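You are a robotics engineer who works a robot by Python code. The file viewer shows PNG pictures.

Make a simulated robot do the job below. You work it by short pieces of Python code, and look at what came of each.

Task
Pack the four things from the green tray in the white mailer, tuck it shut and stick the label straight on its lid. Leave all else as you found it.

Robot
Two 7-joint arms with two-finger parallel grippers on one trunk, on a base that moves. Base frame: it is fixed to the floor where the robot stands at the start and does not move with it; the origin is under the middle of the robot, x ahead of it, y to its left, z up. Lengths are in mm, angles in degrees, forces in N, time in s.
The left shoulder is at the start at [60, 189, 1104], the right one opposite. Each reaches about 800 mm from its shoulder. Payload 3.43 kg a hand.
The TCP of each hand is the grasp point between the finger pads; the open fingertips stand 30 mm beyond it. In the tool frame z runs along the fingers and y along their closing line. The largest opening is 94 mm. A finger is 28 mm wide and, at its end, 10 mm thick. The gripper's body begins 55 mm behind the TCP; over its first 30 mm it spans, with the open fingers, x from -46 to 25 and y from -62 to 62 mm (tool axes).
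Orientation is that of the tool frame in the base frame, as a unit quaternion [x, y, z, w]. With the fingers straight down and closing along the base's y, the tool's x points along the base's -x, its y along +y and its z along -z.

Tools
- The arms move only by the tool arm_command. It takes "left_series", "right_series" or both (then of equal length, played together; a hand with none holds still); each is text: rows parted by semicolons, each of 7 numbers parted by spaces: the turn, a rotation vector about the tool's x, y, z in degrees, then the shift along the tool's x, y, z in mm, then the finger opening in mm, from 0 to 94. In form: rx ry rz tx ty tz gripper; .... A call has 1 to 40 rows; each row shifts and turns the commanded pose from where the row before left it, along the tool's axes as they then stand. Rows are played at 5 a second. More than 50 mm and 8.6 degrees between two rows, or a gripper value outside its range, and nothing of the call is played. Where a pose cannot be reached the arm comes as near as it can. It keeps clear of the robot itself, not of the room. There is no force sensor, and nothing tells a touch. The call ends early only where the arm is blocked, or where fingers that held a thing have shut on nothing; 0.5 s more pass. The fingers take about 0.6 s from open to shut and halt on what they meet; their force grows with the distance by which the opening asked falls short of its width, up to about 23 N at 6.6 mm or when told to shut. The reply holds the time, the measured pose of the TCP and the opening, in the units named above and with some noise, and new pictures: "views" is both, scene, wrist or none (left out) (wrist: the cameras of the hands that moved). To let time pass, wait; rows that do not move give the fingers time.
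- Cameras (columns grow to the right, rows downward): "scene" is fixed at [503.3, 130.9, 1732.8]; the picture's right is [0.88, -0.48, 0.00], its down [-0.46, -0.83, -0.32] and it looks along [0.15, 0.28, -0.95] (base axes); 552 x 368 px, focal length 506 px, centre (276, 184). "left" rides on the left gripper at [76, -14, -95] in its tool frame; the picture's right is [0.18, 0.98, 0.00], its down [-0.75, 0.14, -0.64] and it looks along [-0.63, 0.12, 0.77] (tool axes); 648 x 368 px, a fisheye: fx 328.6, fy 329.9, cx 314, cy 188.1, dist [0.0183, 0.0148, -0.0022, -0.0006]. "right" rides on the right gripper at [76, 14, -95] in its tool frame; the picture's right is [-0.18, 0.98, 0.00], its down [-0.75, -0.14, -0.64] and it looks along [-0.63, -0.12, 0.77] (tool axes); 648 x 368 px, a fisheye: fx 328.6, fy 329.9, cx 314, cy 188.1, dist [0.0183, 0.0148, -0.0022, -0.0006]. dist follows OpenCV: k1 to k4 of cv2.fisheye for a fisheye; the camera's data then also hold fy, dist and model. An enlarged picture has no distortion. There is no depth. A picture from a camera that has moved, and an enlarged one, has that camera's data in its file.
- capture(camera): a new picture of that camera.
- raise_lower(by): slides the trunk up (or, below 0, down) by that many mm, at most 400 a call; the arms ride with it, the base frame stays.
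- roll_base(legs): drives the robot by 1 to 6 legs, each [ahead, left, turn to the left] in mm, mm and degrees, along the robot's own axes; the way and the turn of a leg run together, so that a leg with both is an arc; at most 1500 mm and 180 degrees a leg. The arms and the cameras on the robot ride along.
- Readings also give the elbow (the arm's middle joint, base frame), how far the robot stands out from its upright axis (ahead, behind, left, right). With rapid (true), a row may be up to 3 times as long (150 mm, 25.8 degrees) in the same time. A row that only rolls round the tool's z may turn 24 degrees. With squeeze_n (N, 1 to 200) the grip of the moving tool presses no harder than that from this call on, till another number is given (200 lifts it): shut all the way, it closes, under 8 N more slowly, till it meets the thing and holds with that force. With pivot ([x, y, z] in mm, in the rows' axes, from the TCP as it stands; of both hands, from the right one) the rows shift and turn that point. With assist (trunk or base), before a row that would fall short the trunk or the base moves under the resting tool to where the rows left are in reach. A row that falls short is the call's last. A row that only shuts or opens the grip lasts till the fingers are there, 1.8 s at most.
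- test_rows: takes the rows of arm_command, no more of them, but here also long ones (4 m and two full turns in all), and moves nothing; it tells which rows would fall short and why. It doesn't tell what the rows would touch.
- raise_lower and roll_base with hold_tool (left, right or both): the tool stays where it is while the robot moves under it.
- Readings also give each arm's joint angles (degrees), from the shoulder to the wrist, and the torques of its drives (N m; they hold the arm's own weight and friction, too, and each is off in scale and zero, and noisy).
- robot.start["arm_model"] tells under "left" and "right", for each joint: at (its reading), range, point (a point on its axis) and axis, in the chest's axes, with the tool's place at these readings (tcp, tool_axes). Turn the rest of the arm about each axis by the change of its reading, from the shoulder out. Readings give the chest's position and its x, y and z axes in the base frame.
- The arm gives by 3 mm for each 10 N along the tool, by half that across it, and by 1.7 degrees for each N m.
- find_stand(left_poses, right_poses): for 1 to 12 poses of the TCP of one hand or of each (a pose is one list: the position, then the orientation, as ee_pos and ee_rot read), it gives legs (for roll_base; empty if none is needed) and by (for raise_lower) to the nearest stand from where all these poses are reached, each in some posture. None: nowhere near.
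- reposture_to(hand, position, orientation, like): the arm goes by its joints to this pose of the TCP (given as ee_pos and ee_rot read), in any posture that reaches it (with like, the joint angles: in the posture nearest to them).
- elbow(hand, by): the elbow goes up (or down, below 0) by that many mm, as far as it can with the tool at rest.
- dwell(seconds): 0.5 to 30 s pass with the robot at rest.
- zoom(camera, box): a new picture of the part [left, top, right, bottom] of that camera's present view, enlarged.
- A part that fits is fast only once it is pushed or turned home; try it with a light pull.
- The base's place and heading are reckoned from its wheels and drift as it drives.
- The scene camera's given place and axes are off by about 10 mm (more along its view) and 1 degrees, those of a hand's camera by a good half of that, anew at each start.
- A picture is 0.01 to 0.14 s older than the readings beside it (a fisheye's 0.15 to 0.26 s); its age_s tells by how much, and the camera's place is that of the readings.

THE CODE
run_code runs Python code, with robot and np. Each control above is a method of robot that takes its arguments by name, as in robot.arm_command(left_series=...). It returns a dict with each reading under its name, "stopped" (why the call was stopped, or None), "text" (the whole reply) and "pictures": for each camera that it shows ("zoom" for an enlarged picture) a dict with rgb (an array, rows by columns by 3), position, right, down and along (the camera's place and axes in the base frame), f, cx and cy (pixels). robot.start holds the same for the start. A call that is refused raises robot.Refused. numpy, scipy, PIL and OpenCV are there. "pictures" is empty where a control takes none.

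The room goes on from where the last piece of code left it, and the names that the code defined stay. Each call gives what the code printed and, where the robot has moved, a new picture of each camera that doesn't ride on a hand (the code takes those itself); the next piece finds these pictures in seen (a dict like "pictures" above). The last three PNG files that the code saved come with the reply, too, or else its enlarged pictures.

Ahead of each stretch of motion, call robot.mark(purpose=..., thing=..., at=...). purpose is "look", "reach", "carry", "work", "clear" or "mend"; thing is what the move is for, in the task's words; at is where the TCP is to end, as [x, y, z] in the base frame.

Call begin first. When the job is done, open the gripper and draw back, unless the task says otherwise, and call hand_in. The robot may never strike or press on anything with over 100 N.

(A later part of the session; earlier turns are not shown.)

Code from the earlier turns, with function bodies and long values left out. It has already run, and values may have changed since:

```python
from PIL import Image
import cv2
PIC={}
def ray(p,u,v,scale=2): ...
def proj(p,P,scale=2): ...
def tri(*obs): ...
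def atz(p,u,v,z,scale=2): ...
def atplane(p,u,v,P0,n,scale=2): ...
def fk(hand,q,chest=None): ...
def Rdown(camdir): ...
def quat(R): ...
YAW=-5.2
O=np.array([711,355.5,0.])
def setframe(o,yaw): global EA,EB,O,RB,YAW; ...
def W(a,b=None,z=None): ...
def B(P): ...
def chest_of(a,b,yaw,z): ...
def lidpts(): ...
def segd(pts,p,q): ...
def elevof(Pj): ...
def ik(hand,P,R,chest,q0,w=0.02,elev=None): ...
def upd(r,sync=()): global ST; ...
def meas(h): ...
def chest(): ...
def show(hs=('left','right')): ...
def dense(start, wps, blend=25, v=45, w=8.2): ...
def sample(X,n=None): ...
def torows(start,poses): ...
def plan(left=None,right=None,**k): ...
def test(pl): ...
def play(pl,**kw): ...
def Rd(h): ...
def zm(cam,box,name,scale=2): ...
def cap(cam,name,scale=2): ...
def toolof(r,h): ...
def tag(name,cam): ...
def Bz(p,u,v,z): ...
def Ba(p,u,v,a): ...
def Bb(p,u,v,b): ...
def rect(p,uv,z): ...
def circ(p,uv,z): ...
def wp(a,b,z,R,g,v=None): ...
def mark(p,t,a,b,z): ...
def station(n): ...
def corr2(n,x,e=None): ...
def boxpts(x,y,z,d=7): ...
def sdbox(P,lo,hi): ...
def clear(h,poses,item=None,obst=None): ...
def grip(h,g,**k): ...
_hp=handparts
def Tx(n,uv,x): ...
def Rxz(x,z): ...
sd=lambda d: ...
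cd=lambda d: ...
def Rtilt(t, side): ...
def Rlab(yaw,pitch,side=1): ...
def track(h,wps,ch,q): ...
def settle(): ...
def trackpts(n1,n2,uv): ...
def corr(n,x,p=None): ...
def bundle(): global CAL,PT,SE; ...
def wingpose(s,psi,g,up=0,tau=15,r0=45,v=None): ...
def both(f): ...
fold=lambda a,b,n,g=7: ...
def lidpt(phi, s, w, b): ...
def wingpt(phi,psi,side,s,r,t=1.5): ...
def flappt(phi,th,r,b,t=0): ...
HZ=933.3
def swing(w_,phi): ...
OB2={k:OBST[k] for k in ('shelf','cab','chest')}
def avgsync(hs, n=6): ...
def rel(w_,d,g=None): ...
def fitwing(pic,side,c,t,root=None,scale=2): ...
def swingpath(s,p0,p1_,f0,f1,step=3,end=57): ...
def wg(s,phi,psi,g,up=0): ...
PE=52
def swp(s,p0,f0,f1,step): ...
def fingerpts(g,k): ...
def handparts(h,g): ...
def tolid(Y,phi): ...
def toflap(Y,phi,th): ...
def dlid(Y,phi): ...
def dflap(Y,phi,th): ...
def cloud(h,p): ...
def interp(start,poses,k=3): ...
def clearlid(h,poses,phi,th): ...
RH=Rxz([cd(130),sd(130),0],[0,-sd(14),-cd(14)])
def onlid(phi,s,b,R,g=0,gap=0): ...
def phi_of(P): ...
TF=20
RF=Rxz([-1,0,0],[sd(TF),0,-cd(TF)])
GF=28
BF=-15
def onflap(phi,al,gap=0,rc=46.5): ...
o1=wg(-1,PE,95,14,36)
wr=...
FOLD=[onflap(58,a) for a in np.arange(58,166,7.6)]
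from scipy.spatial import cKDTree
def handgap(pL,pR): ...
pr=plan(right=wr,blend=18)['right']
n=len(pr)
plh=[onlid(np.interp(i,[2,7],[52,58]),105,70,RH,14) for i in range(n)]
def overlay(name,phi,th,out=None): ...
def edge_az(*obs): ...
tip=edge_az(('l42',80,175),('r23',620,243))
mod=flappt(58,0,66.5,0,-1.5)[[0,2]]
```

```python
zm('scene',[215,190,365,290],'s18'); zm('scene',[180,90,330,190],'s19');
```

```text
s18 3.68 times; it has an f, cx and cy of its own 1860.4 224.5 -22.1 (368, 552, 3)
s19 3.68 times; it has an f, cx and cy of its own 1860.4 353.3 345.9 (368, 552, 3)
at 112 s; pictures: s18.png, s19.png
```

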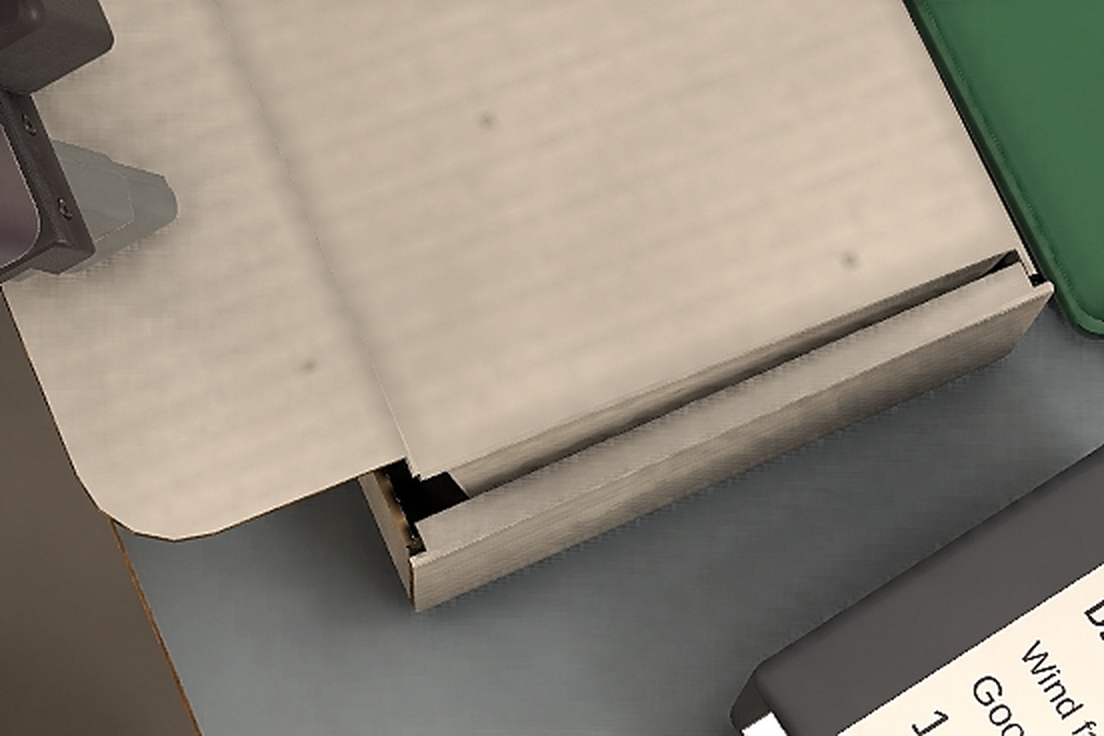

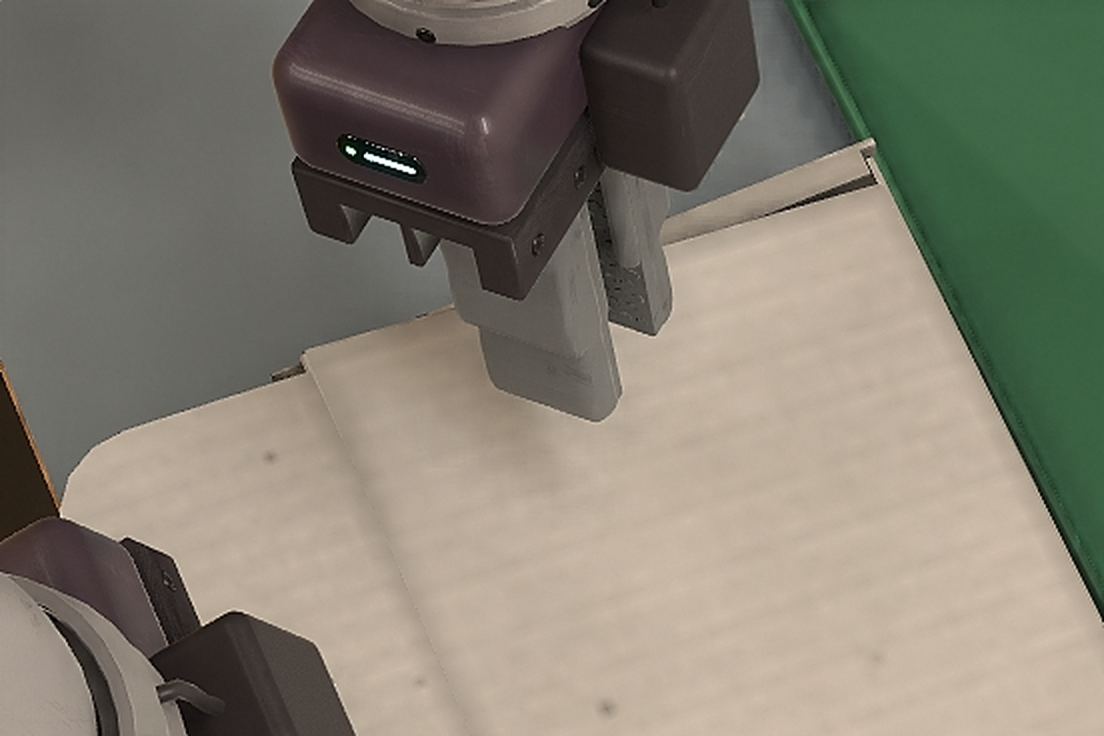

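```python
O0,YAW0=O.copy(),YAW   # frame in which tray, dispenser and label were measured (within 1.5 mm)
REF=dict(FRb=np.array([-152.7,-117.8,859]),BRt=np.array([2.3,-118.6,934]),BLt=np.array([1.9,119.6,934]))
def refit(**obs):
    A=np.array([REF[k][:2] for k in obs]); Bm=np.array([atz(*o,REF[k][2])[:2] for k,o in obs.items()])
    a=A-A.mean(0); b=Bm-Bm.mean(0); yaw=np.degrees(np.arctan2((a[:,0]*b[:,1]-a[:,1]*b[:,0]).sum(),(a*b).sum()))
    R2=np.array([[cd(yaw),-sd(yaw)],[sd(yaw),cd(yaw)]]); o=Bm.mean(0)-R2@A.mean(0)
    print('shift',B([*o,0])[:2],'yaw %.2f'%(yaw-YAW),'res',(A@R2.T+o-Bm).round(1).tolist()); setframe(o,yaw)
refit(FRb=('s18',416,612),BRt=('s18',1053,287),BLt=('s19',872,139))
cr=edge_az(('l43',430,120),('r24',660,318)); tip=edge_az(('l43',210,38),('r24',630,186)); print(cr,tip,phi_of([cr[0],0,cr[1]]),np.linalg.norm(tip-cr),np.degrees(np.arctan2(cr[0]-tip[0],tip[1]-cr[1])))
print(B(tri(('s19',269,457),('r24',974,246))[0]),B(tri(('s18',308,366),('r24',434,346))[0]))
print(B(tri(('s19',304,356),('r24',1036,276))[0]),B(tri(('s18',420,480),('r24',364,376),('l43',251,321))[0]))
P,R=meas('right'); print([B(P+R@np.array([x,0,30])) for x in (14,-14)])
print('tray front',Bz('s16',870,520,869),Bz('s16',606,10,869))
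```

```text
shift [10.8 -0.1] yaw -0.22 res [[-0.1, 0.1], [0.1, -0.2], [-0.0, 0.1]]
[-150.   964.9] [-211.5  975.2] (np.float64(78.2), np.float64(154.8)) 62.35655538914895 80.49236081261849
[-161.8   82.8  964. ] [-159.   -76.7  968.9]
[-146.2  105.3  965.4] [-146.4 -107.8  966.6]
[array([-199.4,  -15.5,  975.7]), array([-173.2,  -15.4,  985.4])]
tray front [  20.6 -119.8  869. ] [ 15.5 164.2 869. ]
at 112 s; pictures: none, as the robot has not moved
```

```python
def handparts(h,g):
    D=_hp(h,g); D['body']=np.vstack([boxpts((-25,25),(-45.7,45.7),(-71,-53.5),5),boxpts((-27,27),(-49,49),(-110,-72))]); D['f+']=fingerpts(g,1); D['f-']=fingerpts(g,-1); return D
TB=25
yb=np.array([cd(TB),0,sd(TB)]); z0=np.array([sd(TB),0,-cd(TB)]); zb=z0*cd(10)-np.array([0,1,0])*sd(10); RBR=Rxz(np.cross(yb,zb),zb); print((RB.T@RBR).round(2))
GB=14
def brace(depth,gap=0,b=5):
    # hinge (round, r 1.5) touches the front finger's outer face at tool z = -depth
    c=np.array([1.5,b,HZ]); p=c+yb*(GB/2+13.5+1.5+gap)+zb*depth; return wp(*p,RBR,GB)
def phistop(p):
    C=cloud('left',p); Y=np.vstack([C[k] for k in ('body','blk','cam','f-')]); Y=Y[(Y[:,0]<-8)&(abs(Y[:,1])<110)]
    for ph in np.arange(90,20,-0.5):
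        if tolid(Y,ph)[:,1].max()>-1.5: return ph
for d in (0,3,6,10,15,20,25): C=cloud('left',brace(d)); print(d,phistop(brace(d)),'lowest',min(Y[:,2].min() for Y in C.values()).round())
OB2.update(tray=([16,-130,859],[145,215,870]),back=([-1,-120,859],[3,120,932]),disp=([-101,-292,859],[29,-155,933]),label=([-125,-271,930],[-91,-193,933]),table=([-211,-1100,830],[400,318,859]))
wl=[wp(-30,55,1015,Rxz([cd(112),sd(112),0],[sd(12),-sd(12),-1]),14),brace(-32,9),brace(2,6)+[22],brace(2,0.5)+[8]]
pl=plan(left=wl,blend=15); clearlid('left',pl['left'],77.5,5); clear('left',pl['left'],obst=OB2); test(dict(left=pl['left']+[brace(12),brace(24)]));
```

```text
[[ 0.07  0.91  0.42]
 [ 0.98  0.   -0.17]
 [-0.16  0.42 -0.89]]
0 52.5 lowest 909.0
3 54.0 lowest 906.0
6 55.5 lowest 903.0
10 58.5 lowest 900.0
15 62.0 lowest 895.0
20 66.5 lowest 891.0
25 72.5 lowest 886.0
lid clearance by row [(37, 'f-'), (37, 'f-'), (37, 'f-'), (33, 'f-'), (25, 'f-'), (18, 'f-'), (13, 'f-'), (12, 'f-'), (5, 'f-'), (1, 'f-')]
clear {'shelf': (np.float64(132.6), 'cam', 0), 'cab': (np.float64(163.2), 'cam', 0), 'chest': (np.float64(264.9), 'cam', 0), 'wallL': (np.float64(54.8), 'cam', 9), 'wallR': (np.float64(99.0), 'f-', 9), 'front': (np.float64(78.0), 'f-', 0), 'table': (np.float64(48.0), 'f-', 9), 'disp': (np.float64(140.7), 'f-', 9), 'label': (np.float64(187.0), 'blk', 9), 'tray': (np.float64(37.0), 'f-', 9), 'back': (np.float64(1.2), 'f-', 9)}
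12 rows: every row is in reach
at 112 s; pictures: scene
```

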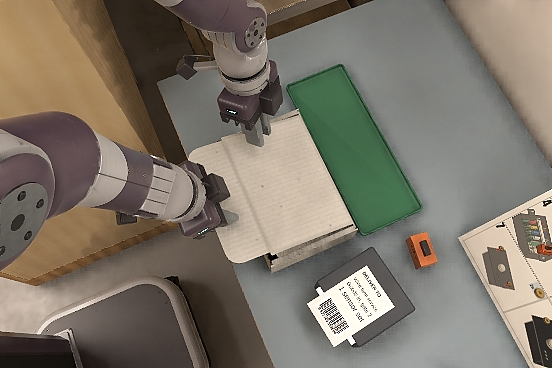

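```python
wl=[wp(-30,55,1015,Rxz([cd(112),sd(112),0],[sd(12),-sd(12),-1]),14),brace(-32,9),brace(4,6)+[22],brace(4,0.5)+[8]]
mark('mend','back wall of the mailer, to brace it',*B(brace(4)[0]))
play(plan(left=wl,blend=15))
def edgeat(a,z,t=10,v=None,b=None):
    R=Rxz([-1,0,0],[sd(t),0,-cd(t)]); return wp(*(np.array([a,BF if b is None else b,z])-RB.T@R@np.array([-14,0,30.])),R,GF,v)
BF=-5
wr=[edgeat(-199,972,12,12),edgeat(-201,939,10,12)]
pl=plan(right=wr,blend=12); test(dict(right=pl['right']+[edgeat(-200,900),edgeat(-197,885),edgeat(-175,912),edgeat(-155,940),edgeat(-142,940)]))
mark('work','tuck flap of the mailer',*B(wr[-1][0]))
play(pl); settle(); cap('left','l44'); cap('right','r25'); overlay('r25',90,0); zm('scene',[160,100,400,290],'s20'); overlay('l44',90,0)
```

```text
t 114.5 stopped None base [83.5, 321.4, -6.2] chest [-619.9  -80.8 1385.3]
left B [ 24.5   3.7 938.7] err [ 0.9 -0.6 -0.5] [-0.4  0.  -0.3] open 14.4 q [-7.3, 102.2, -13.7, 54.8, -145.7, -12.7, 63.2] elev 53 tq [0.41, -20.09, -9.27, -3.7, 0.14, 0.47, 0.05]
11 rows: every row is in reach
t 116.0 stopped None base [83.5, 321.4, -6.1] chest [-619.7  -80.6 1385.3]
right B [-218.3   -5.8  964.3] err [ 1.7 -0.8 -1.8] [-0.2 -0.5 -0.1] open 29.2 q [-41.4, 77.1, -1.5, 92.8, 117.0, -8.0, -76.6] elev 78 tq [-1.22, -16.77, -7.33, -1.75, -0.05, -0.12, 0.12]
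s20 1.94 times; it has an f, cx and cy of its own 979.1 268.3 162.7 (368, 552, 3)
at 117 s; pictures: scene, r25_o.png, s20.png, l44_o.png
```

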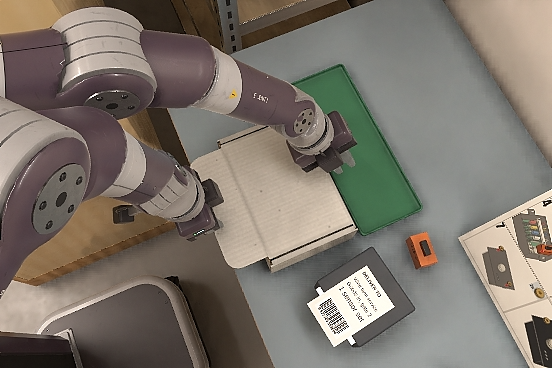

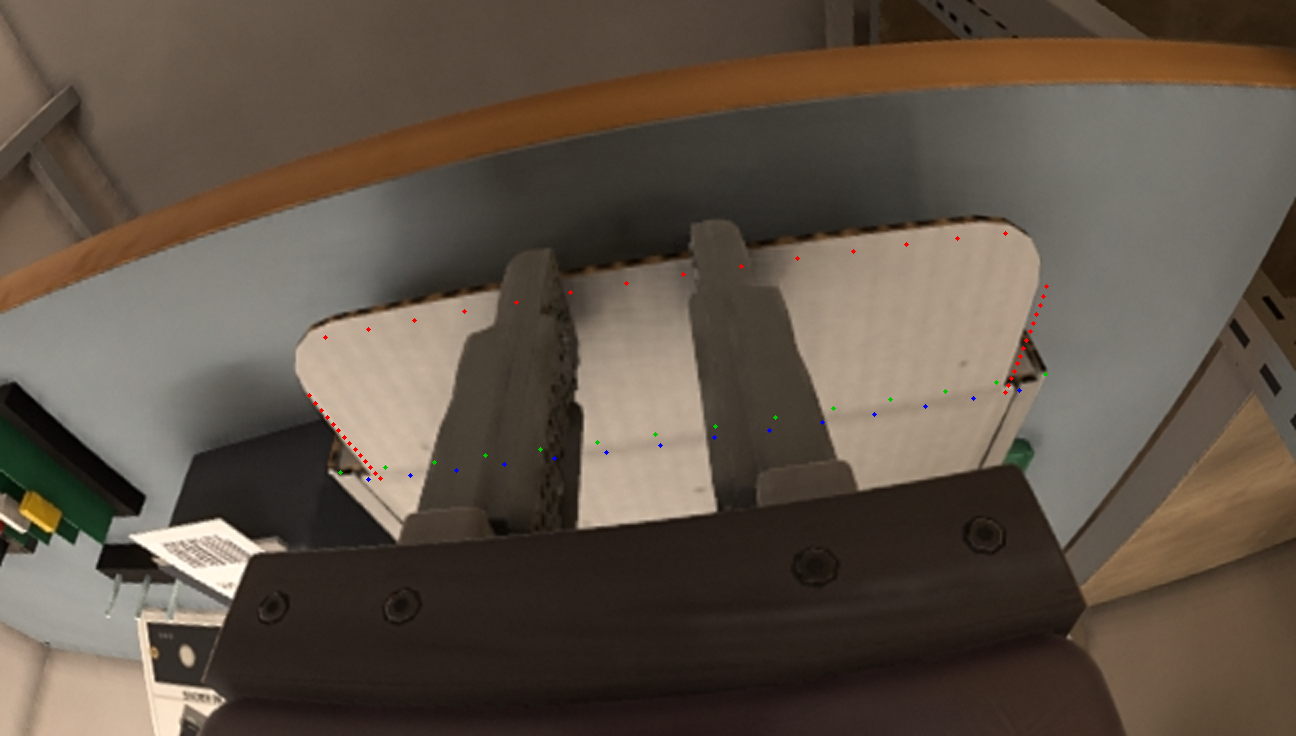

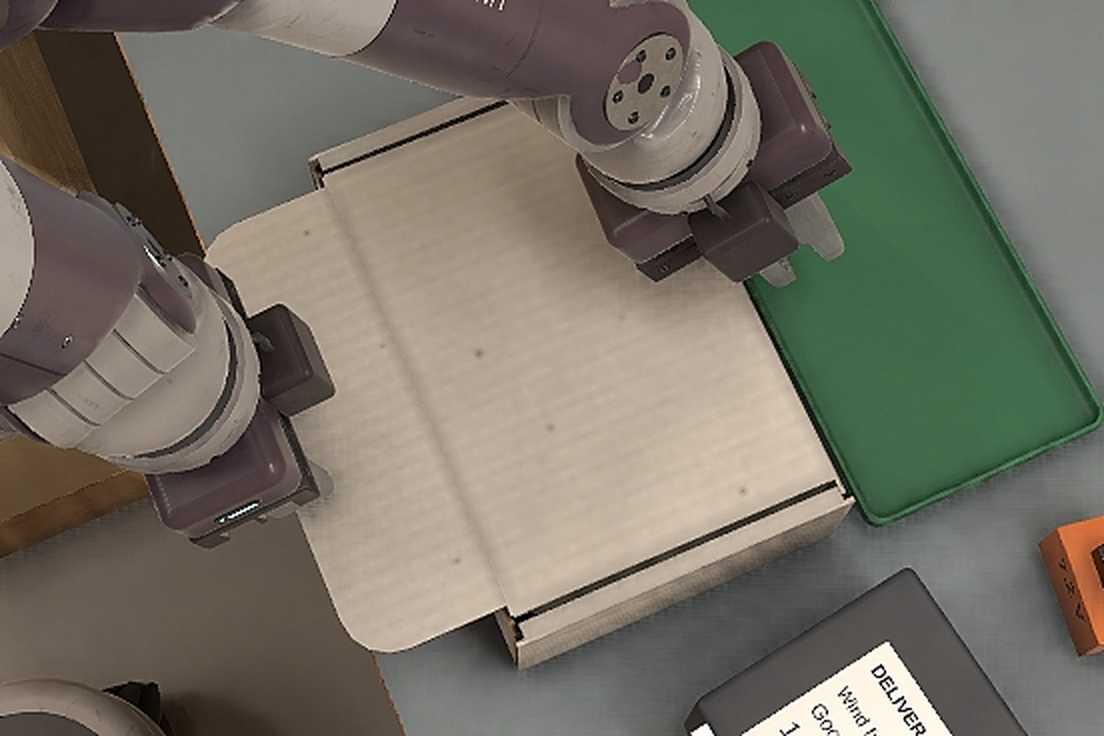

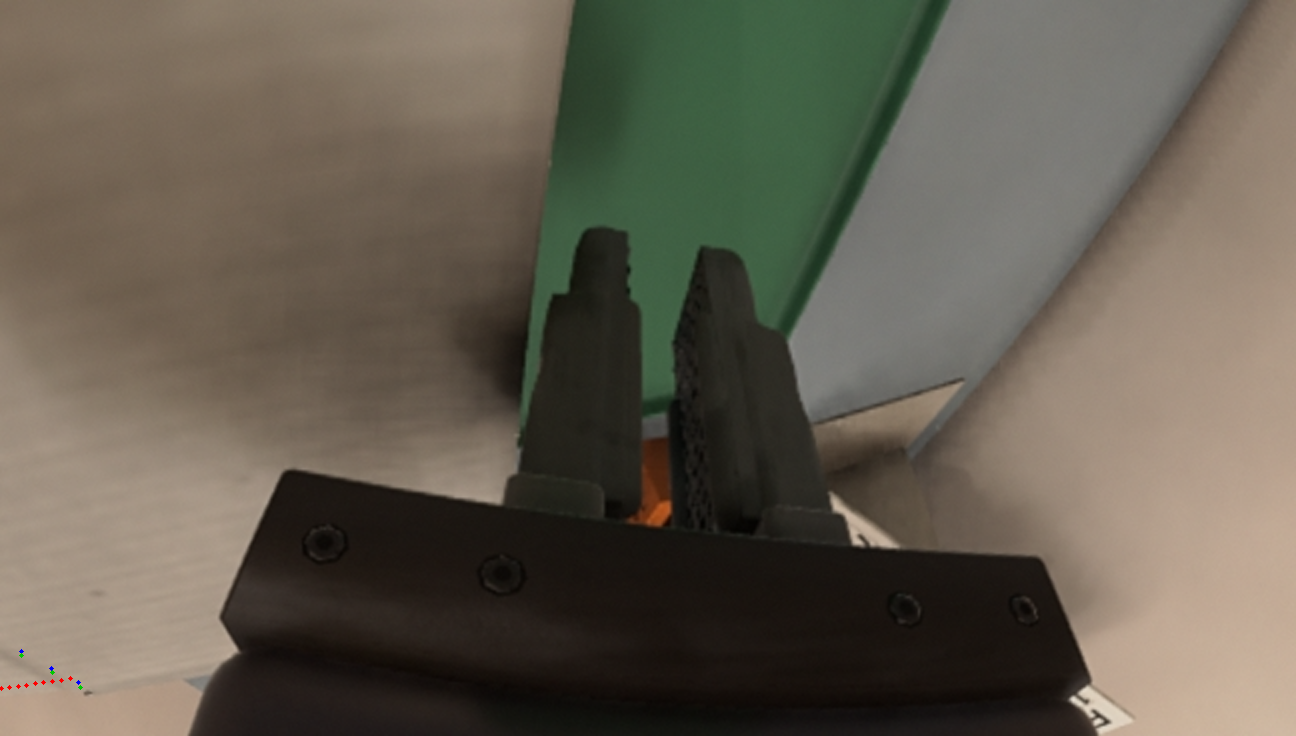

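```python
wr=[edgeat(-201,897,10,7),edgeat(-198.5,883,10,6)]
mark('work','tuck flap of the mailer',*B(wr[-1][0]))
play(plan(right=wr,blend=10)); settle(); cap('right','r26'); overlay('r26',88,42); zm('scene',[215,190,365,290],'s21'); zm('left',[0,230,130,368],'l45',1);
```

```text
t 118.6 stopped None base [83.5, 321.5, -6.1] chest [-620.6  -82.1 1383.7]
right B [-215.9   -4.6  912.8] err [1.5 0.4 2.7] [-0.1 -0.6 -0.1] open 29.0 q [-41.1, 86.9, -1.9, 83.4, 116.3, -7.9, -76.2] elev 78 tq [-0.51, -14.73, -6.7, -2.5, -0.09, 0.1, 0.1]
s21 3.68 times; it has an f, cx and cy of its own 1860.4 224.5 -22.1 (368, 552, 3)
l45 2.11 times; it has an f, cx and cy of its own 693.6 1081.4 -33.9 (648, 648, 3)
at 119 s; pictures: scene, r26_o.png, s21.png, l45.png
```

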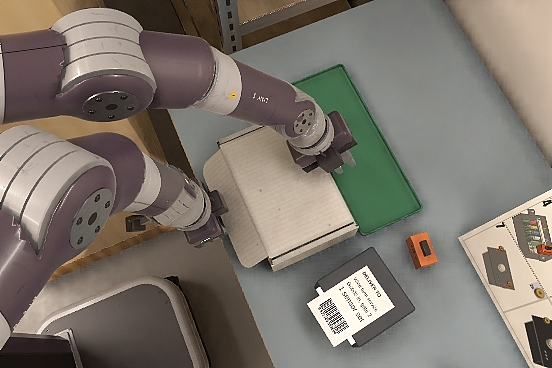

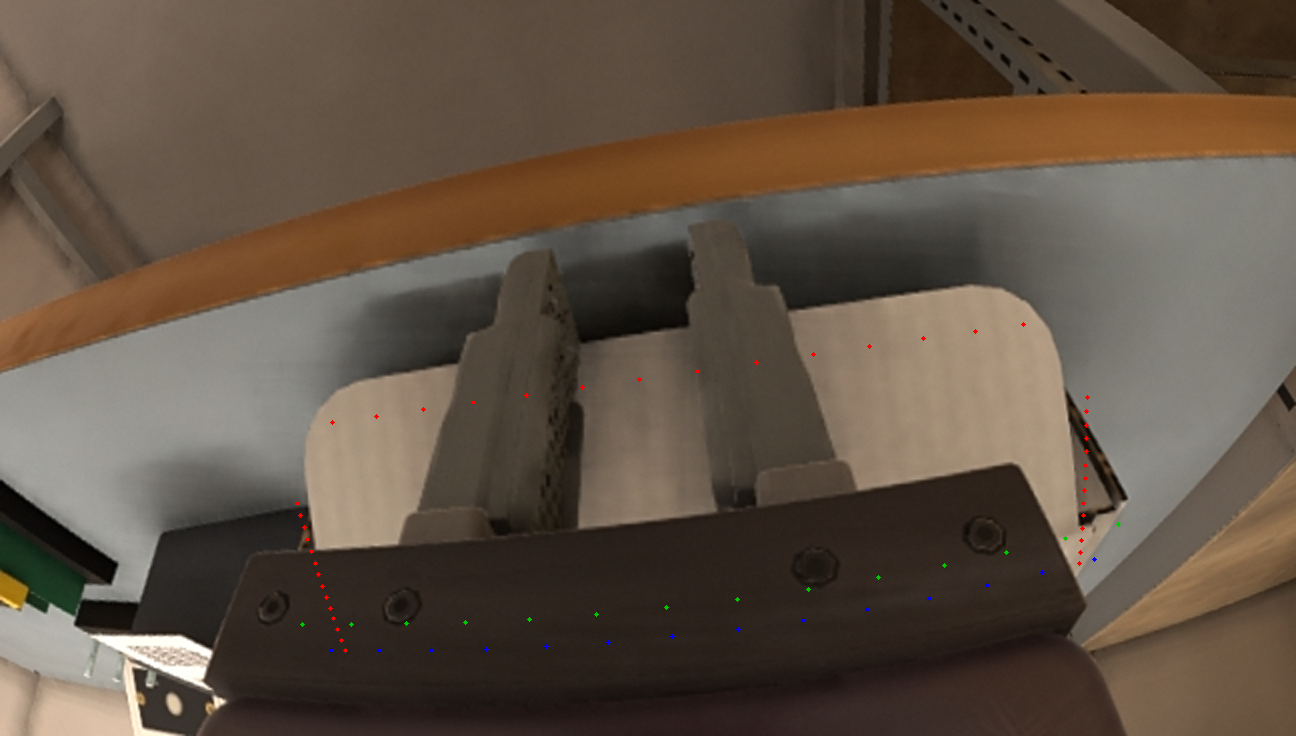

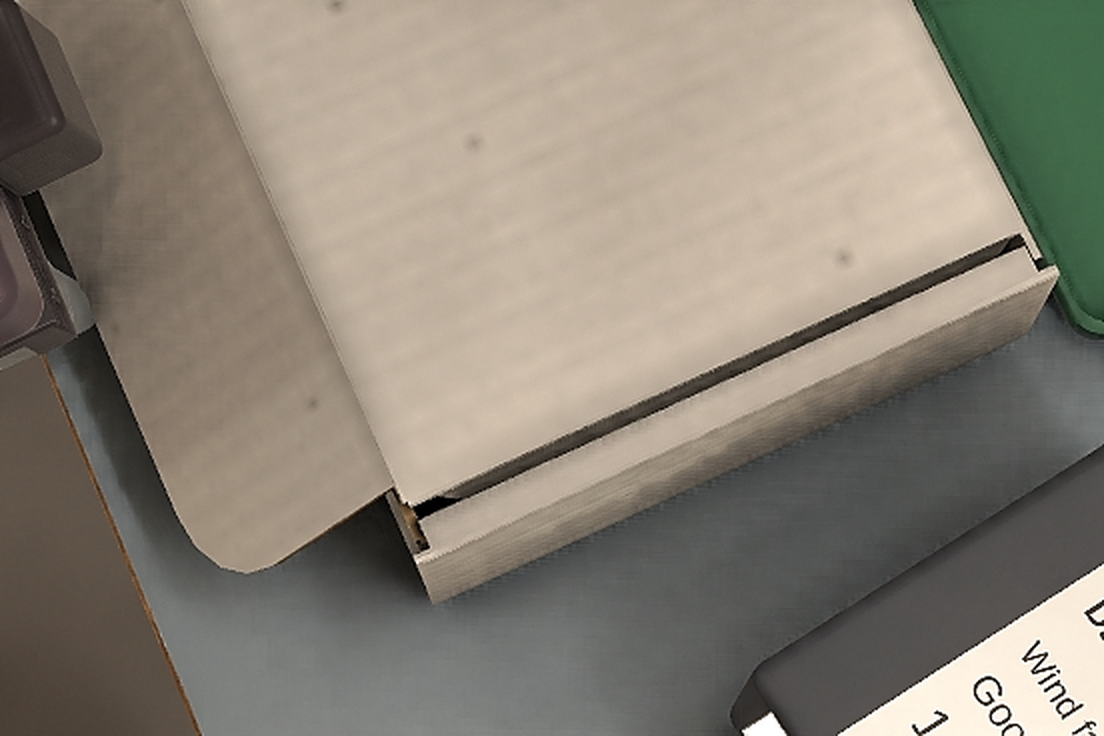

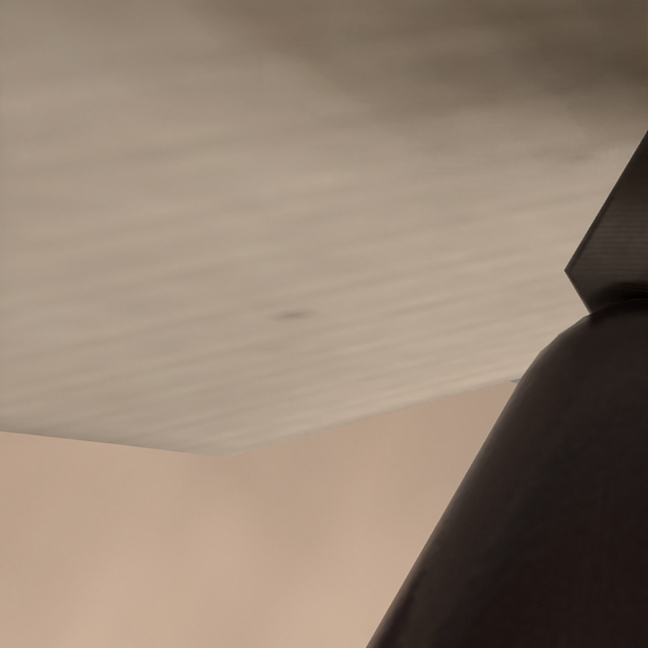

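```python
zm('right',[235,110,395,260],'r27'); cap('left','l46'); zm('scene',[205,205,265,245],'s22')
show()
print('FRb',Bz('s21',433,603,859),'FRt',Bz('s21',415,559,932),'BRt',Bb('s21',1058,271,-118.6),'BRb',Bb('s21',1029,337,-117.8),'was',Bb('s18',1008,357,-117.8))
print('FLt',Bz('r26',1126,499,932),Bz('r25',1045,371,932))
tip=edge_az(('s21',135,420),('r26',635,334)); print(tip); P,R=meas('right'); print([B(P+R@np.array([x,0,30])) for x in (14,-14)], ((W(tip[0],0,tip[1])-P)@R).round(1))
```

```text
r27 3.90 times; it has an f, cx and cy of its own 1282.4 319.5 336.7 (648, 648, 3)
s22 9.20 times; it has an f, cx and cy of its own 4650.9 653.2 -193.2 (368, 552, 3)
t 119.2 stopped None base [83.6, 321.4, -6.2] chest [-619.8  -82.  1382.9]
left B [ 25.9   2.9 939.3] err [ 2.4 -1.4  0.1] [-0.3 -0.  -0.2] open 14.0 q [-7.3, 102.3, -13.7, 54.5, -146.0, -12.7, 63.6] elev 53 tq [-0.39, -18.5, -8.26, -2.78, 0.01, -0.23, 0.01]
right B [-216.    -4.8  909.8] err [ 1.5  0.2 -0.3] [-0.2 -0.5 -0.1] open 29.1 q [-41.1, 87.2, -1.9, 83.2, 116.4, -7.9, -76.4] elev 79 tq [-0.45, -17.39, -8.5, -2.7, 0.08, -0.13, 0.11]
FRb [-148.1 -117.6  859. ] FRt [-152.1 -117.3  932. ] BRt [  -0.2 -118.6  954.2] BRb [   6.8 -117.8  872.1] was [   4.1 -117.8  854.7]
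FLt [-168.4  110.3  932. ] [-153.2  116.2  932. ]
[-196.5  880.6]
[array([-224.3,   -4.9,  877.8]), array([-196.8,   -4.9,  882.8])] [-13.9   4.9  32.2]
at 119 s; pictures: r27.png, l46.png, s22.png
```

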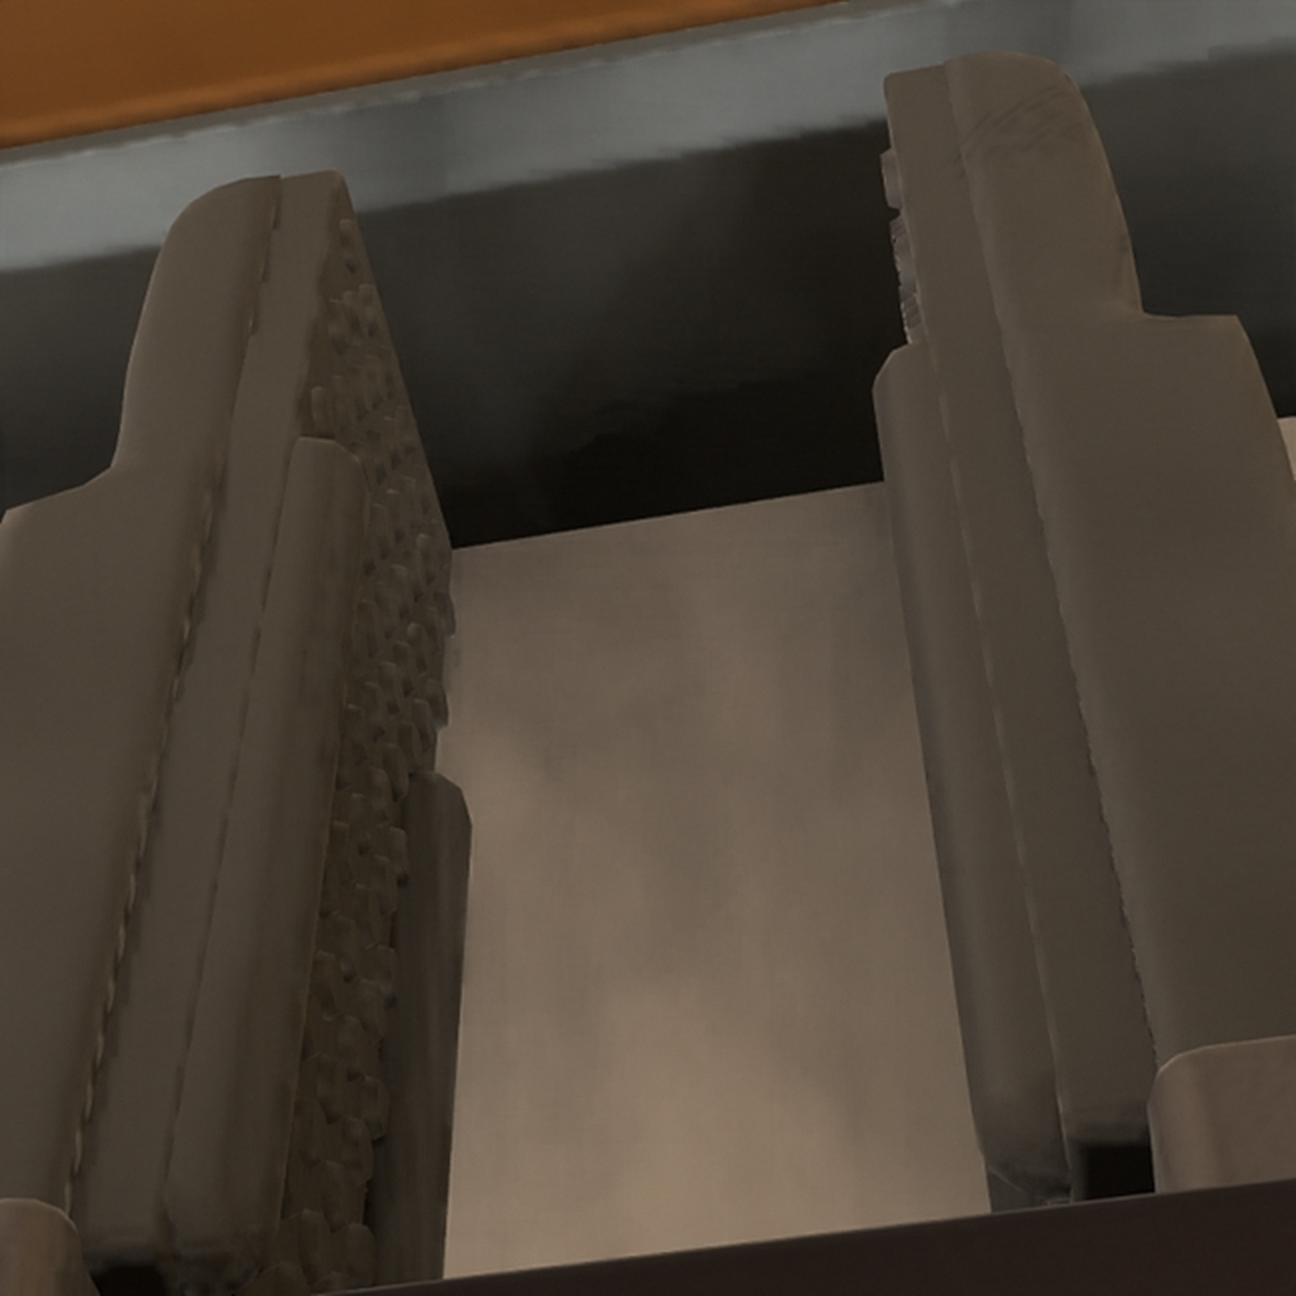

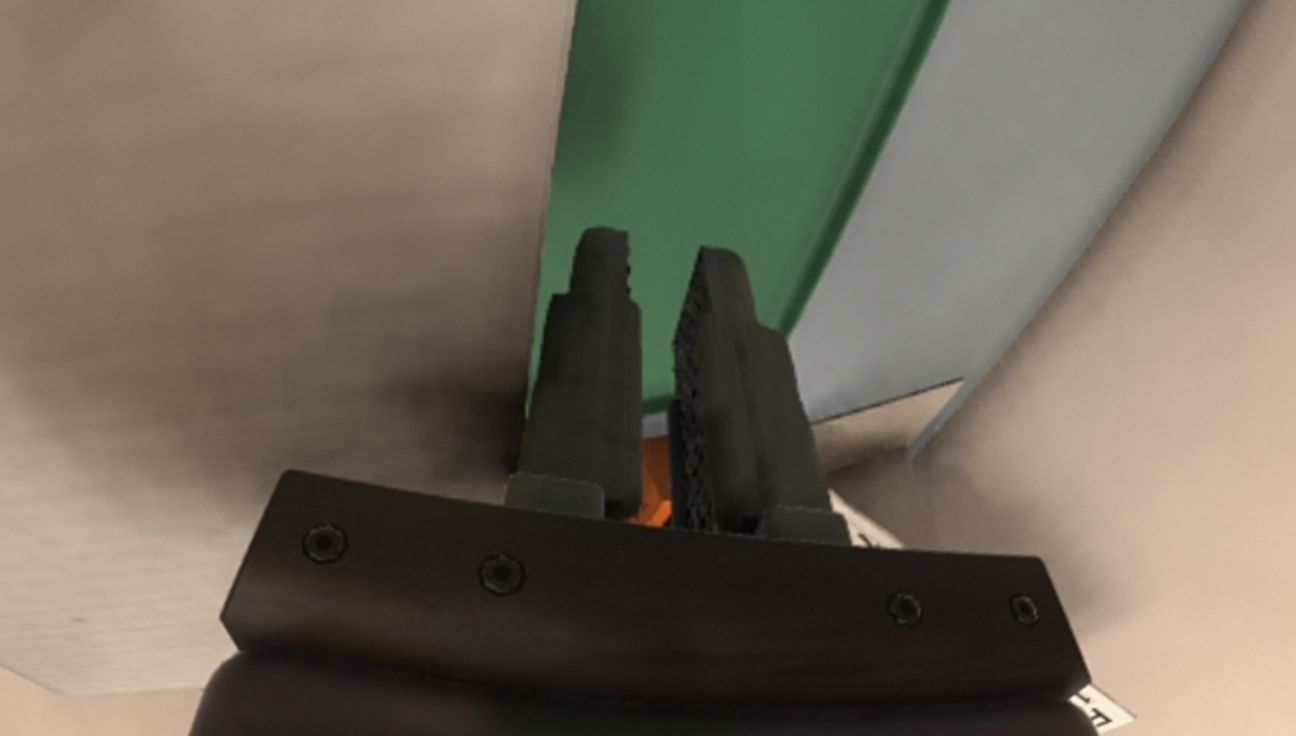

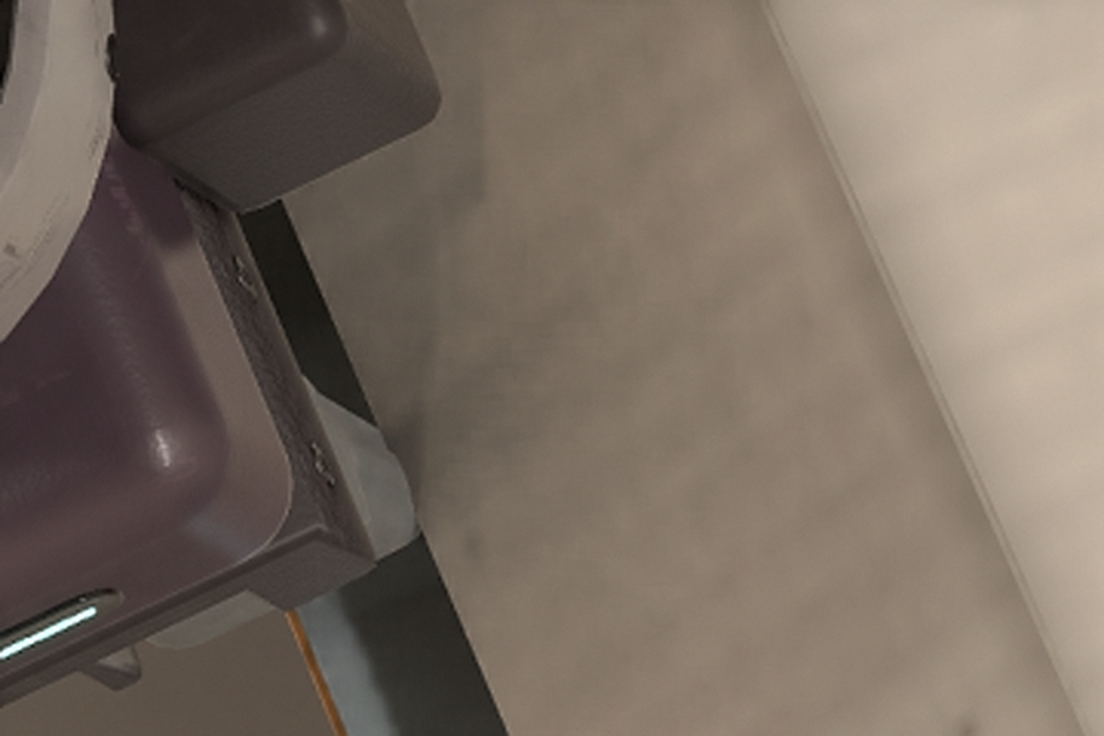

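```python
play(dict(right=[edgeat(-198.5-k*1.0,883-k*0.3) for k in range(1,6)])); settle(); cap('right','r28'); overlay('r28',88,37); zm('scene',[215,190,365,290],'s23');
```

```text
t 120.5 stopped None base [83.5, 321.4, -6.1] chest [-619.4  -81.9 1383. ]
right B [-220.7   -4.6  907.8] err [ 1.8  0.4 -0.8] [-0.2 -0.5 -0.1] open 29.2 q [-41.5, 86.3, 0.4, 82.4, 112.8, -7.8, -72.2] elev 79 tq [-1.21, -17.52, -7.9, -2.29, 0.01, -0.23, 0.06]
s23 3.68 times; it has an f, cx and cy of its own 1860.4 224.5 -22.1 (368, 552, 3)
at 121 s; pictures: scene, r28.png, r28_o.png, s23.png
```

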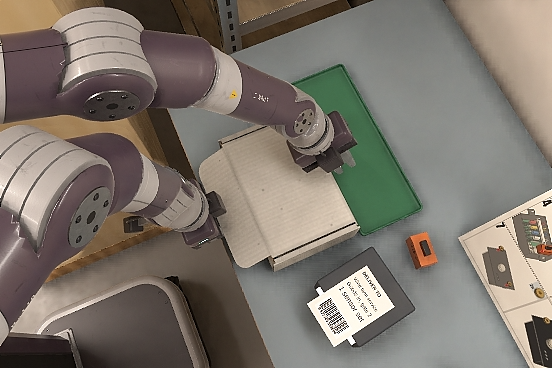

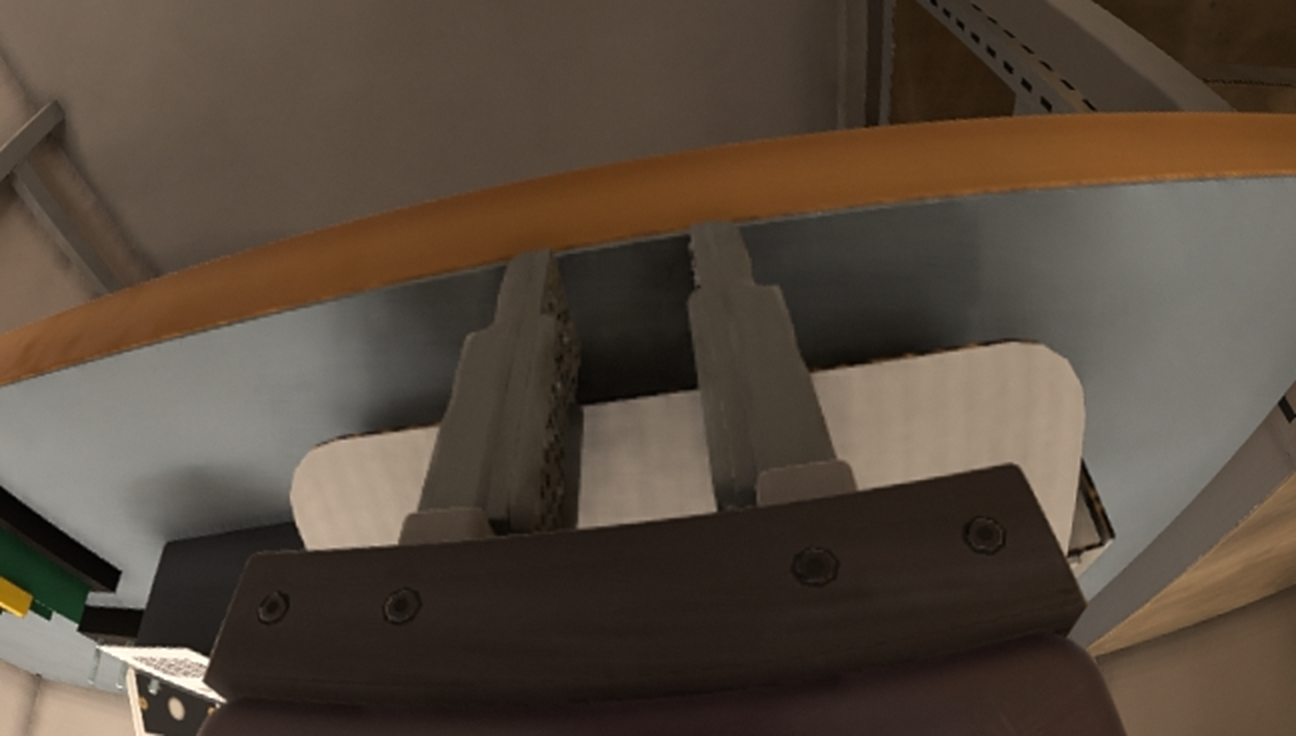

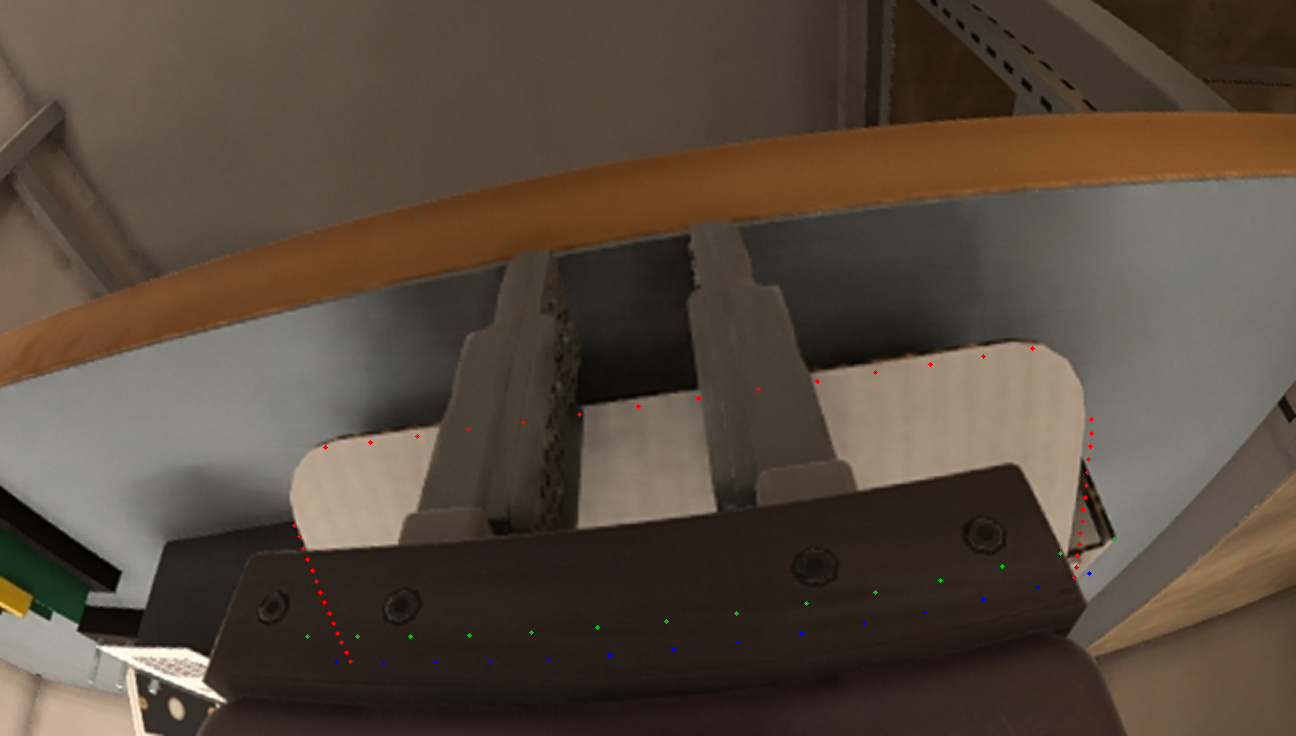

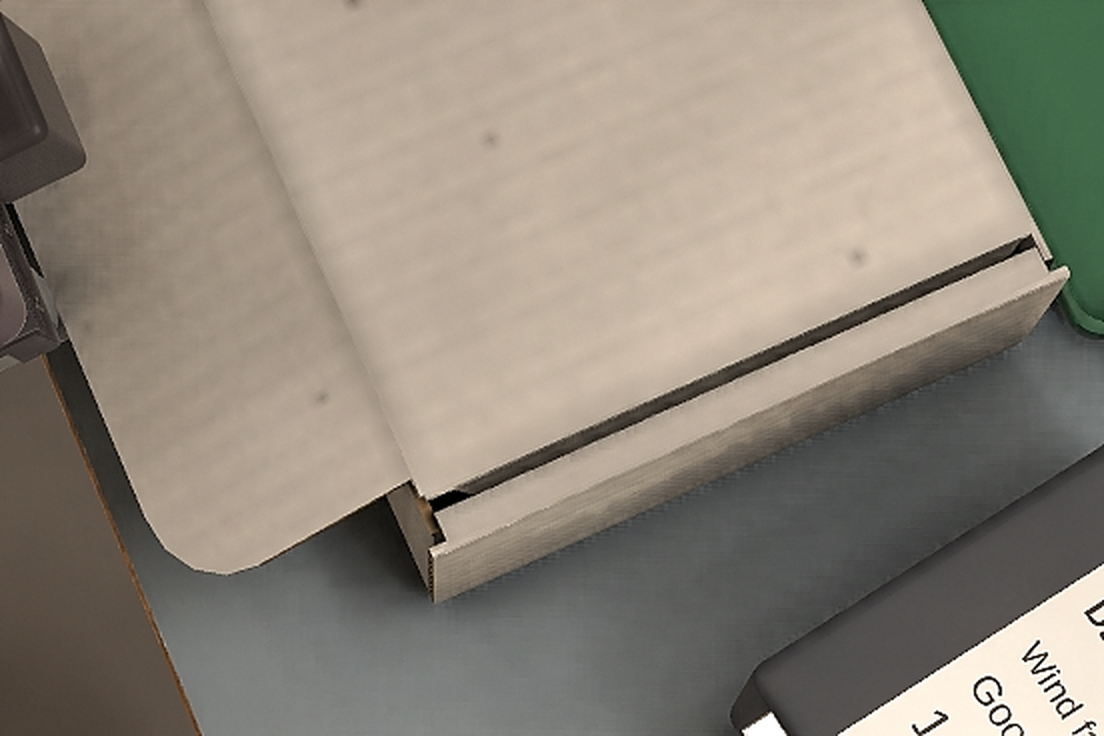

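```python
zm('scene',[180,90,330,190],'s24'); cap('left','l47'); zm('right',[270,160,370,240],'r29',1); show(); print(Tx('r28',[(640,398)],-14))
```

```text
s24 3.68 times; it has an f, cx and cy of its own 1860.4 353.3 345.9 (368, 552, 3)
r29 6.38 times; it has an f, cx and cy of its own 2095.9 284.5 246.6 (648, 648, 3)
t 121.1 stopped None base [83.5, 321.4, -6.1] chest [-619.4  -81.9 1383.1]
left B [ 25.4   3.  939.1] err [ 1.9 -1.3 -0.1] [-0.4  0.  -0.3] open 14.0 q [-7.3, 102.2, -13.7, 54.8, -145.8, -12.6, 63.4] elev 53 tq [-0.44, -17.81, -8.17, -2.93, 0.01, -0.12, 0.02]
right B [-220.8   -4.5  907.9] err [ 1.7  0.5 -0.7] [-0.3 -0.5 -0.1] open 29.2 q [-41.5, 86.2, 0.4, 82.4, 112.7, -7.8, -72.1] elev 79 tq [-0.98, -16.91, -7.91, -2.23, 0.02, -0.18, 0.1]
[array([-14. ,  -1. ,   9.4])]
at 121 s; pictures: s24.png, l47.png, r29.png
```

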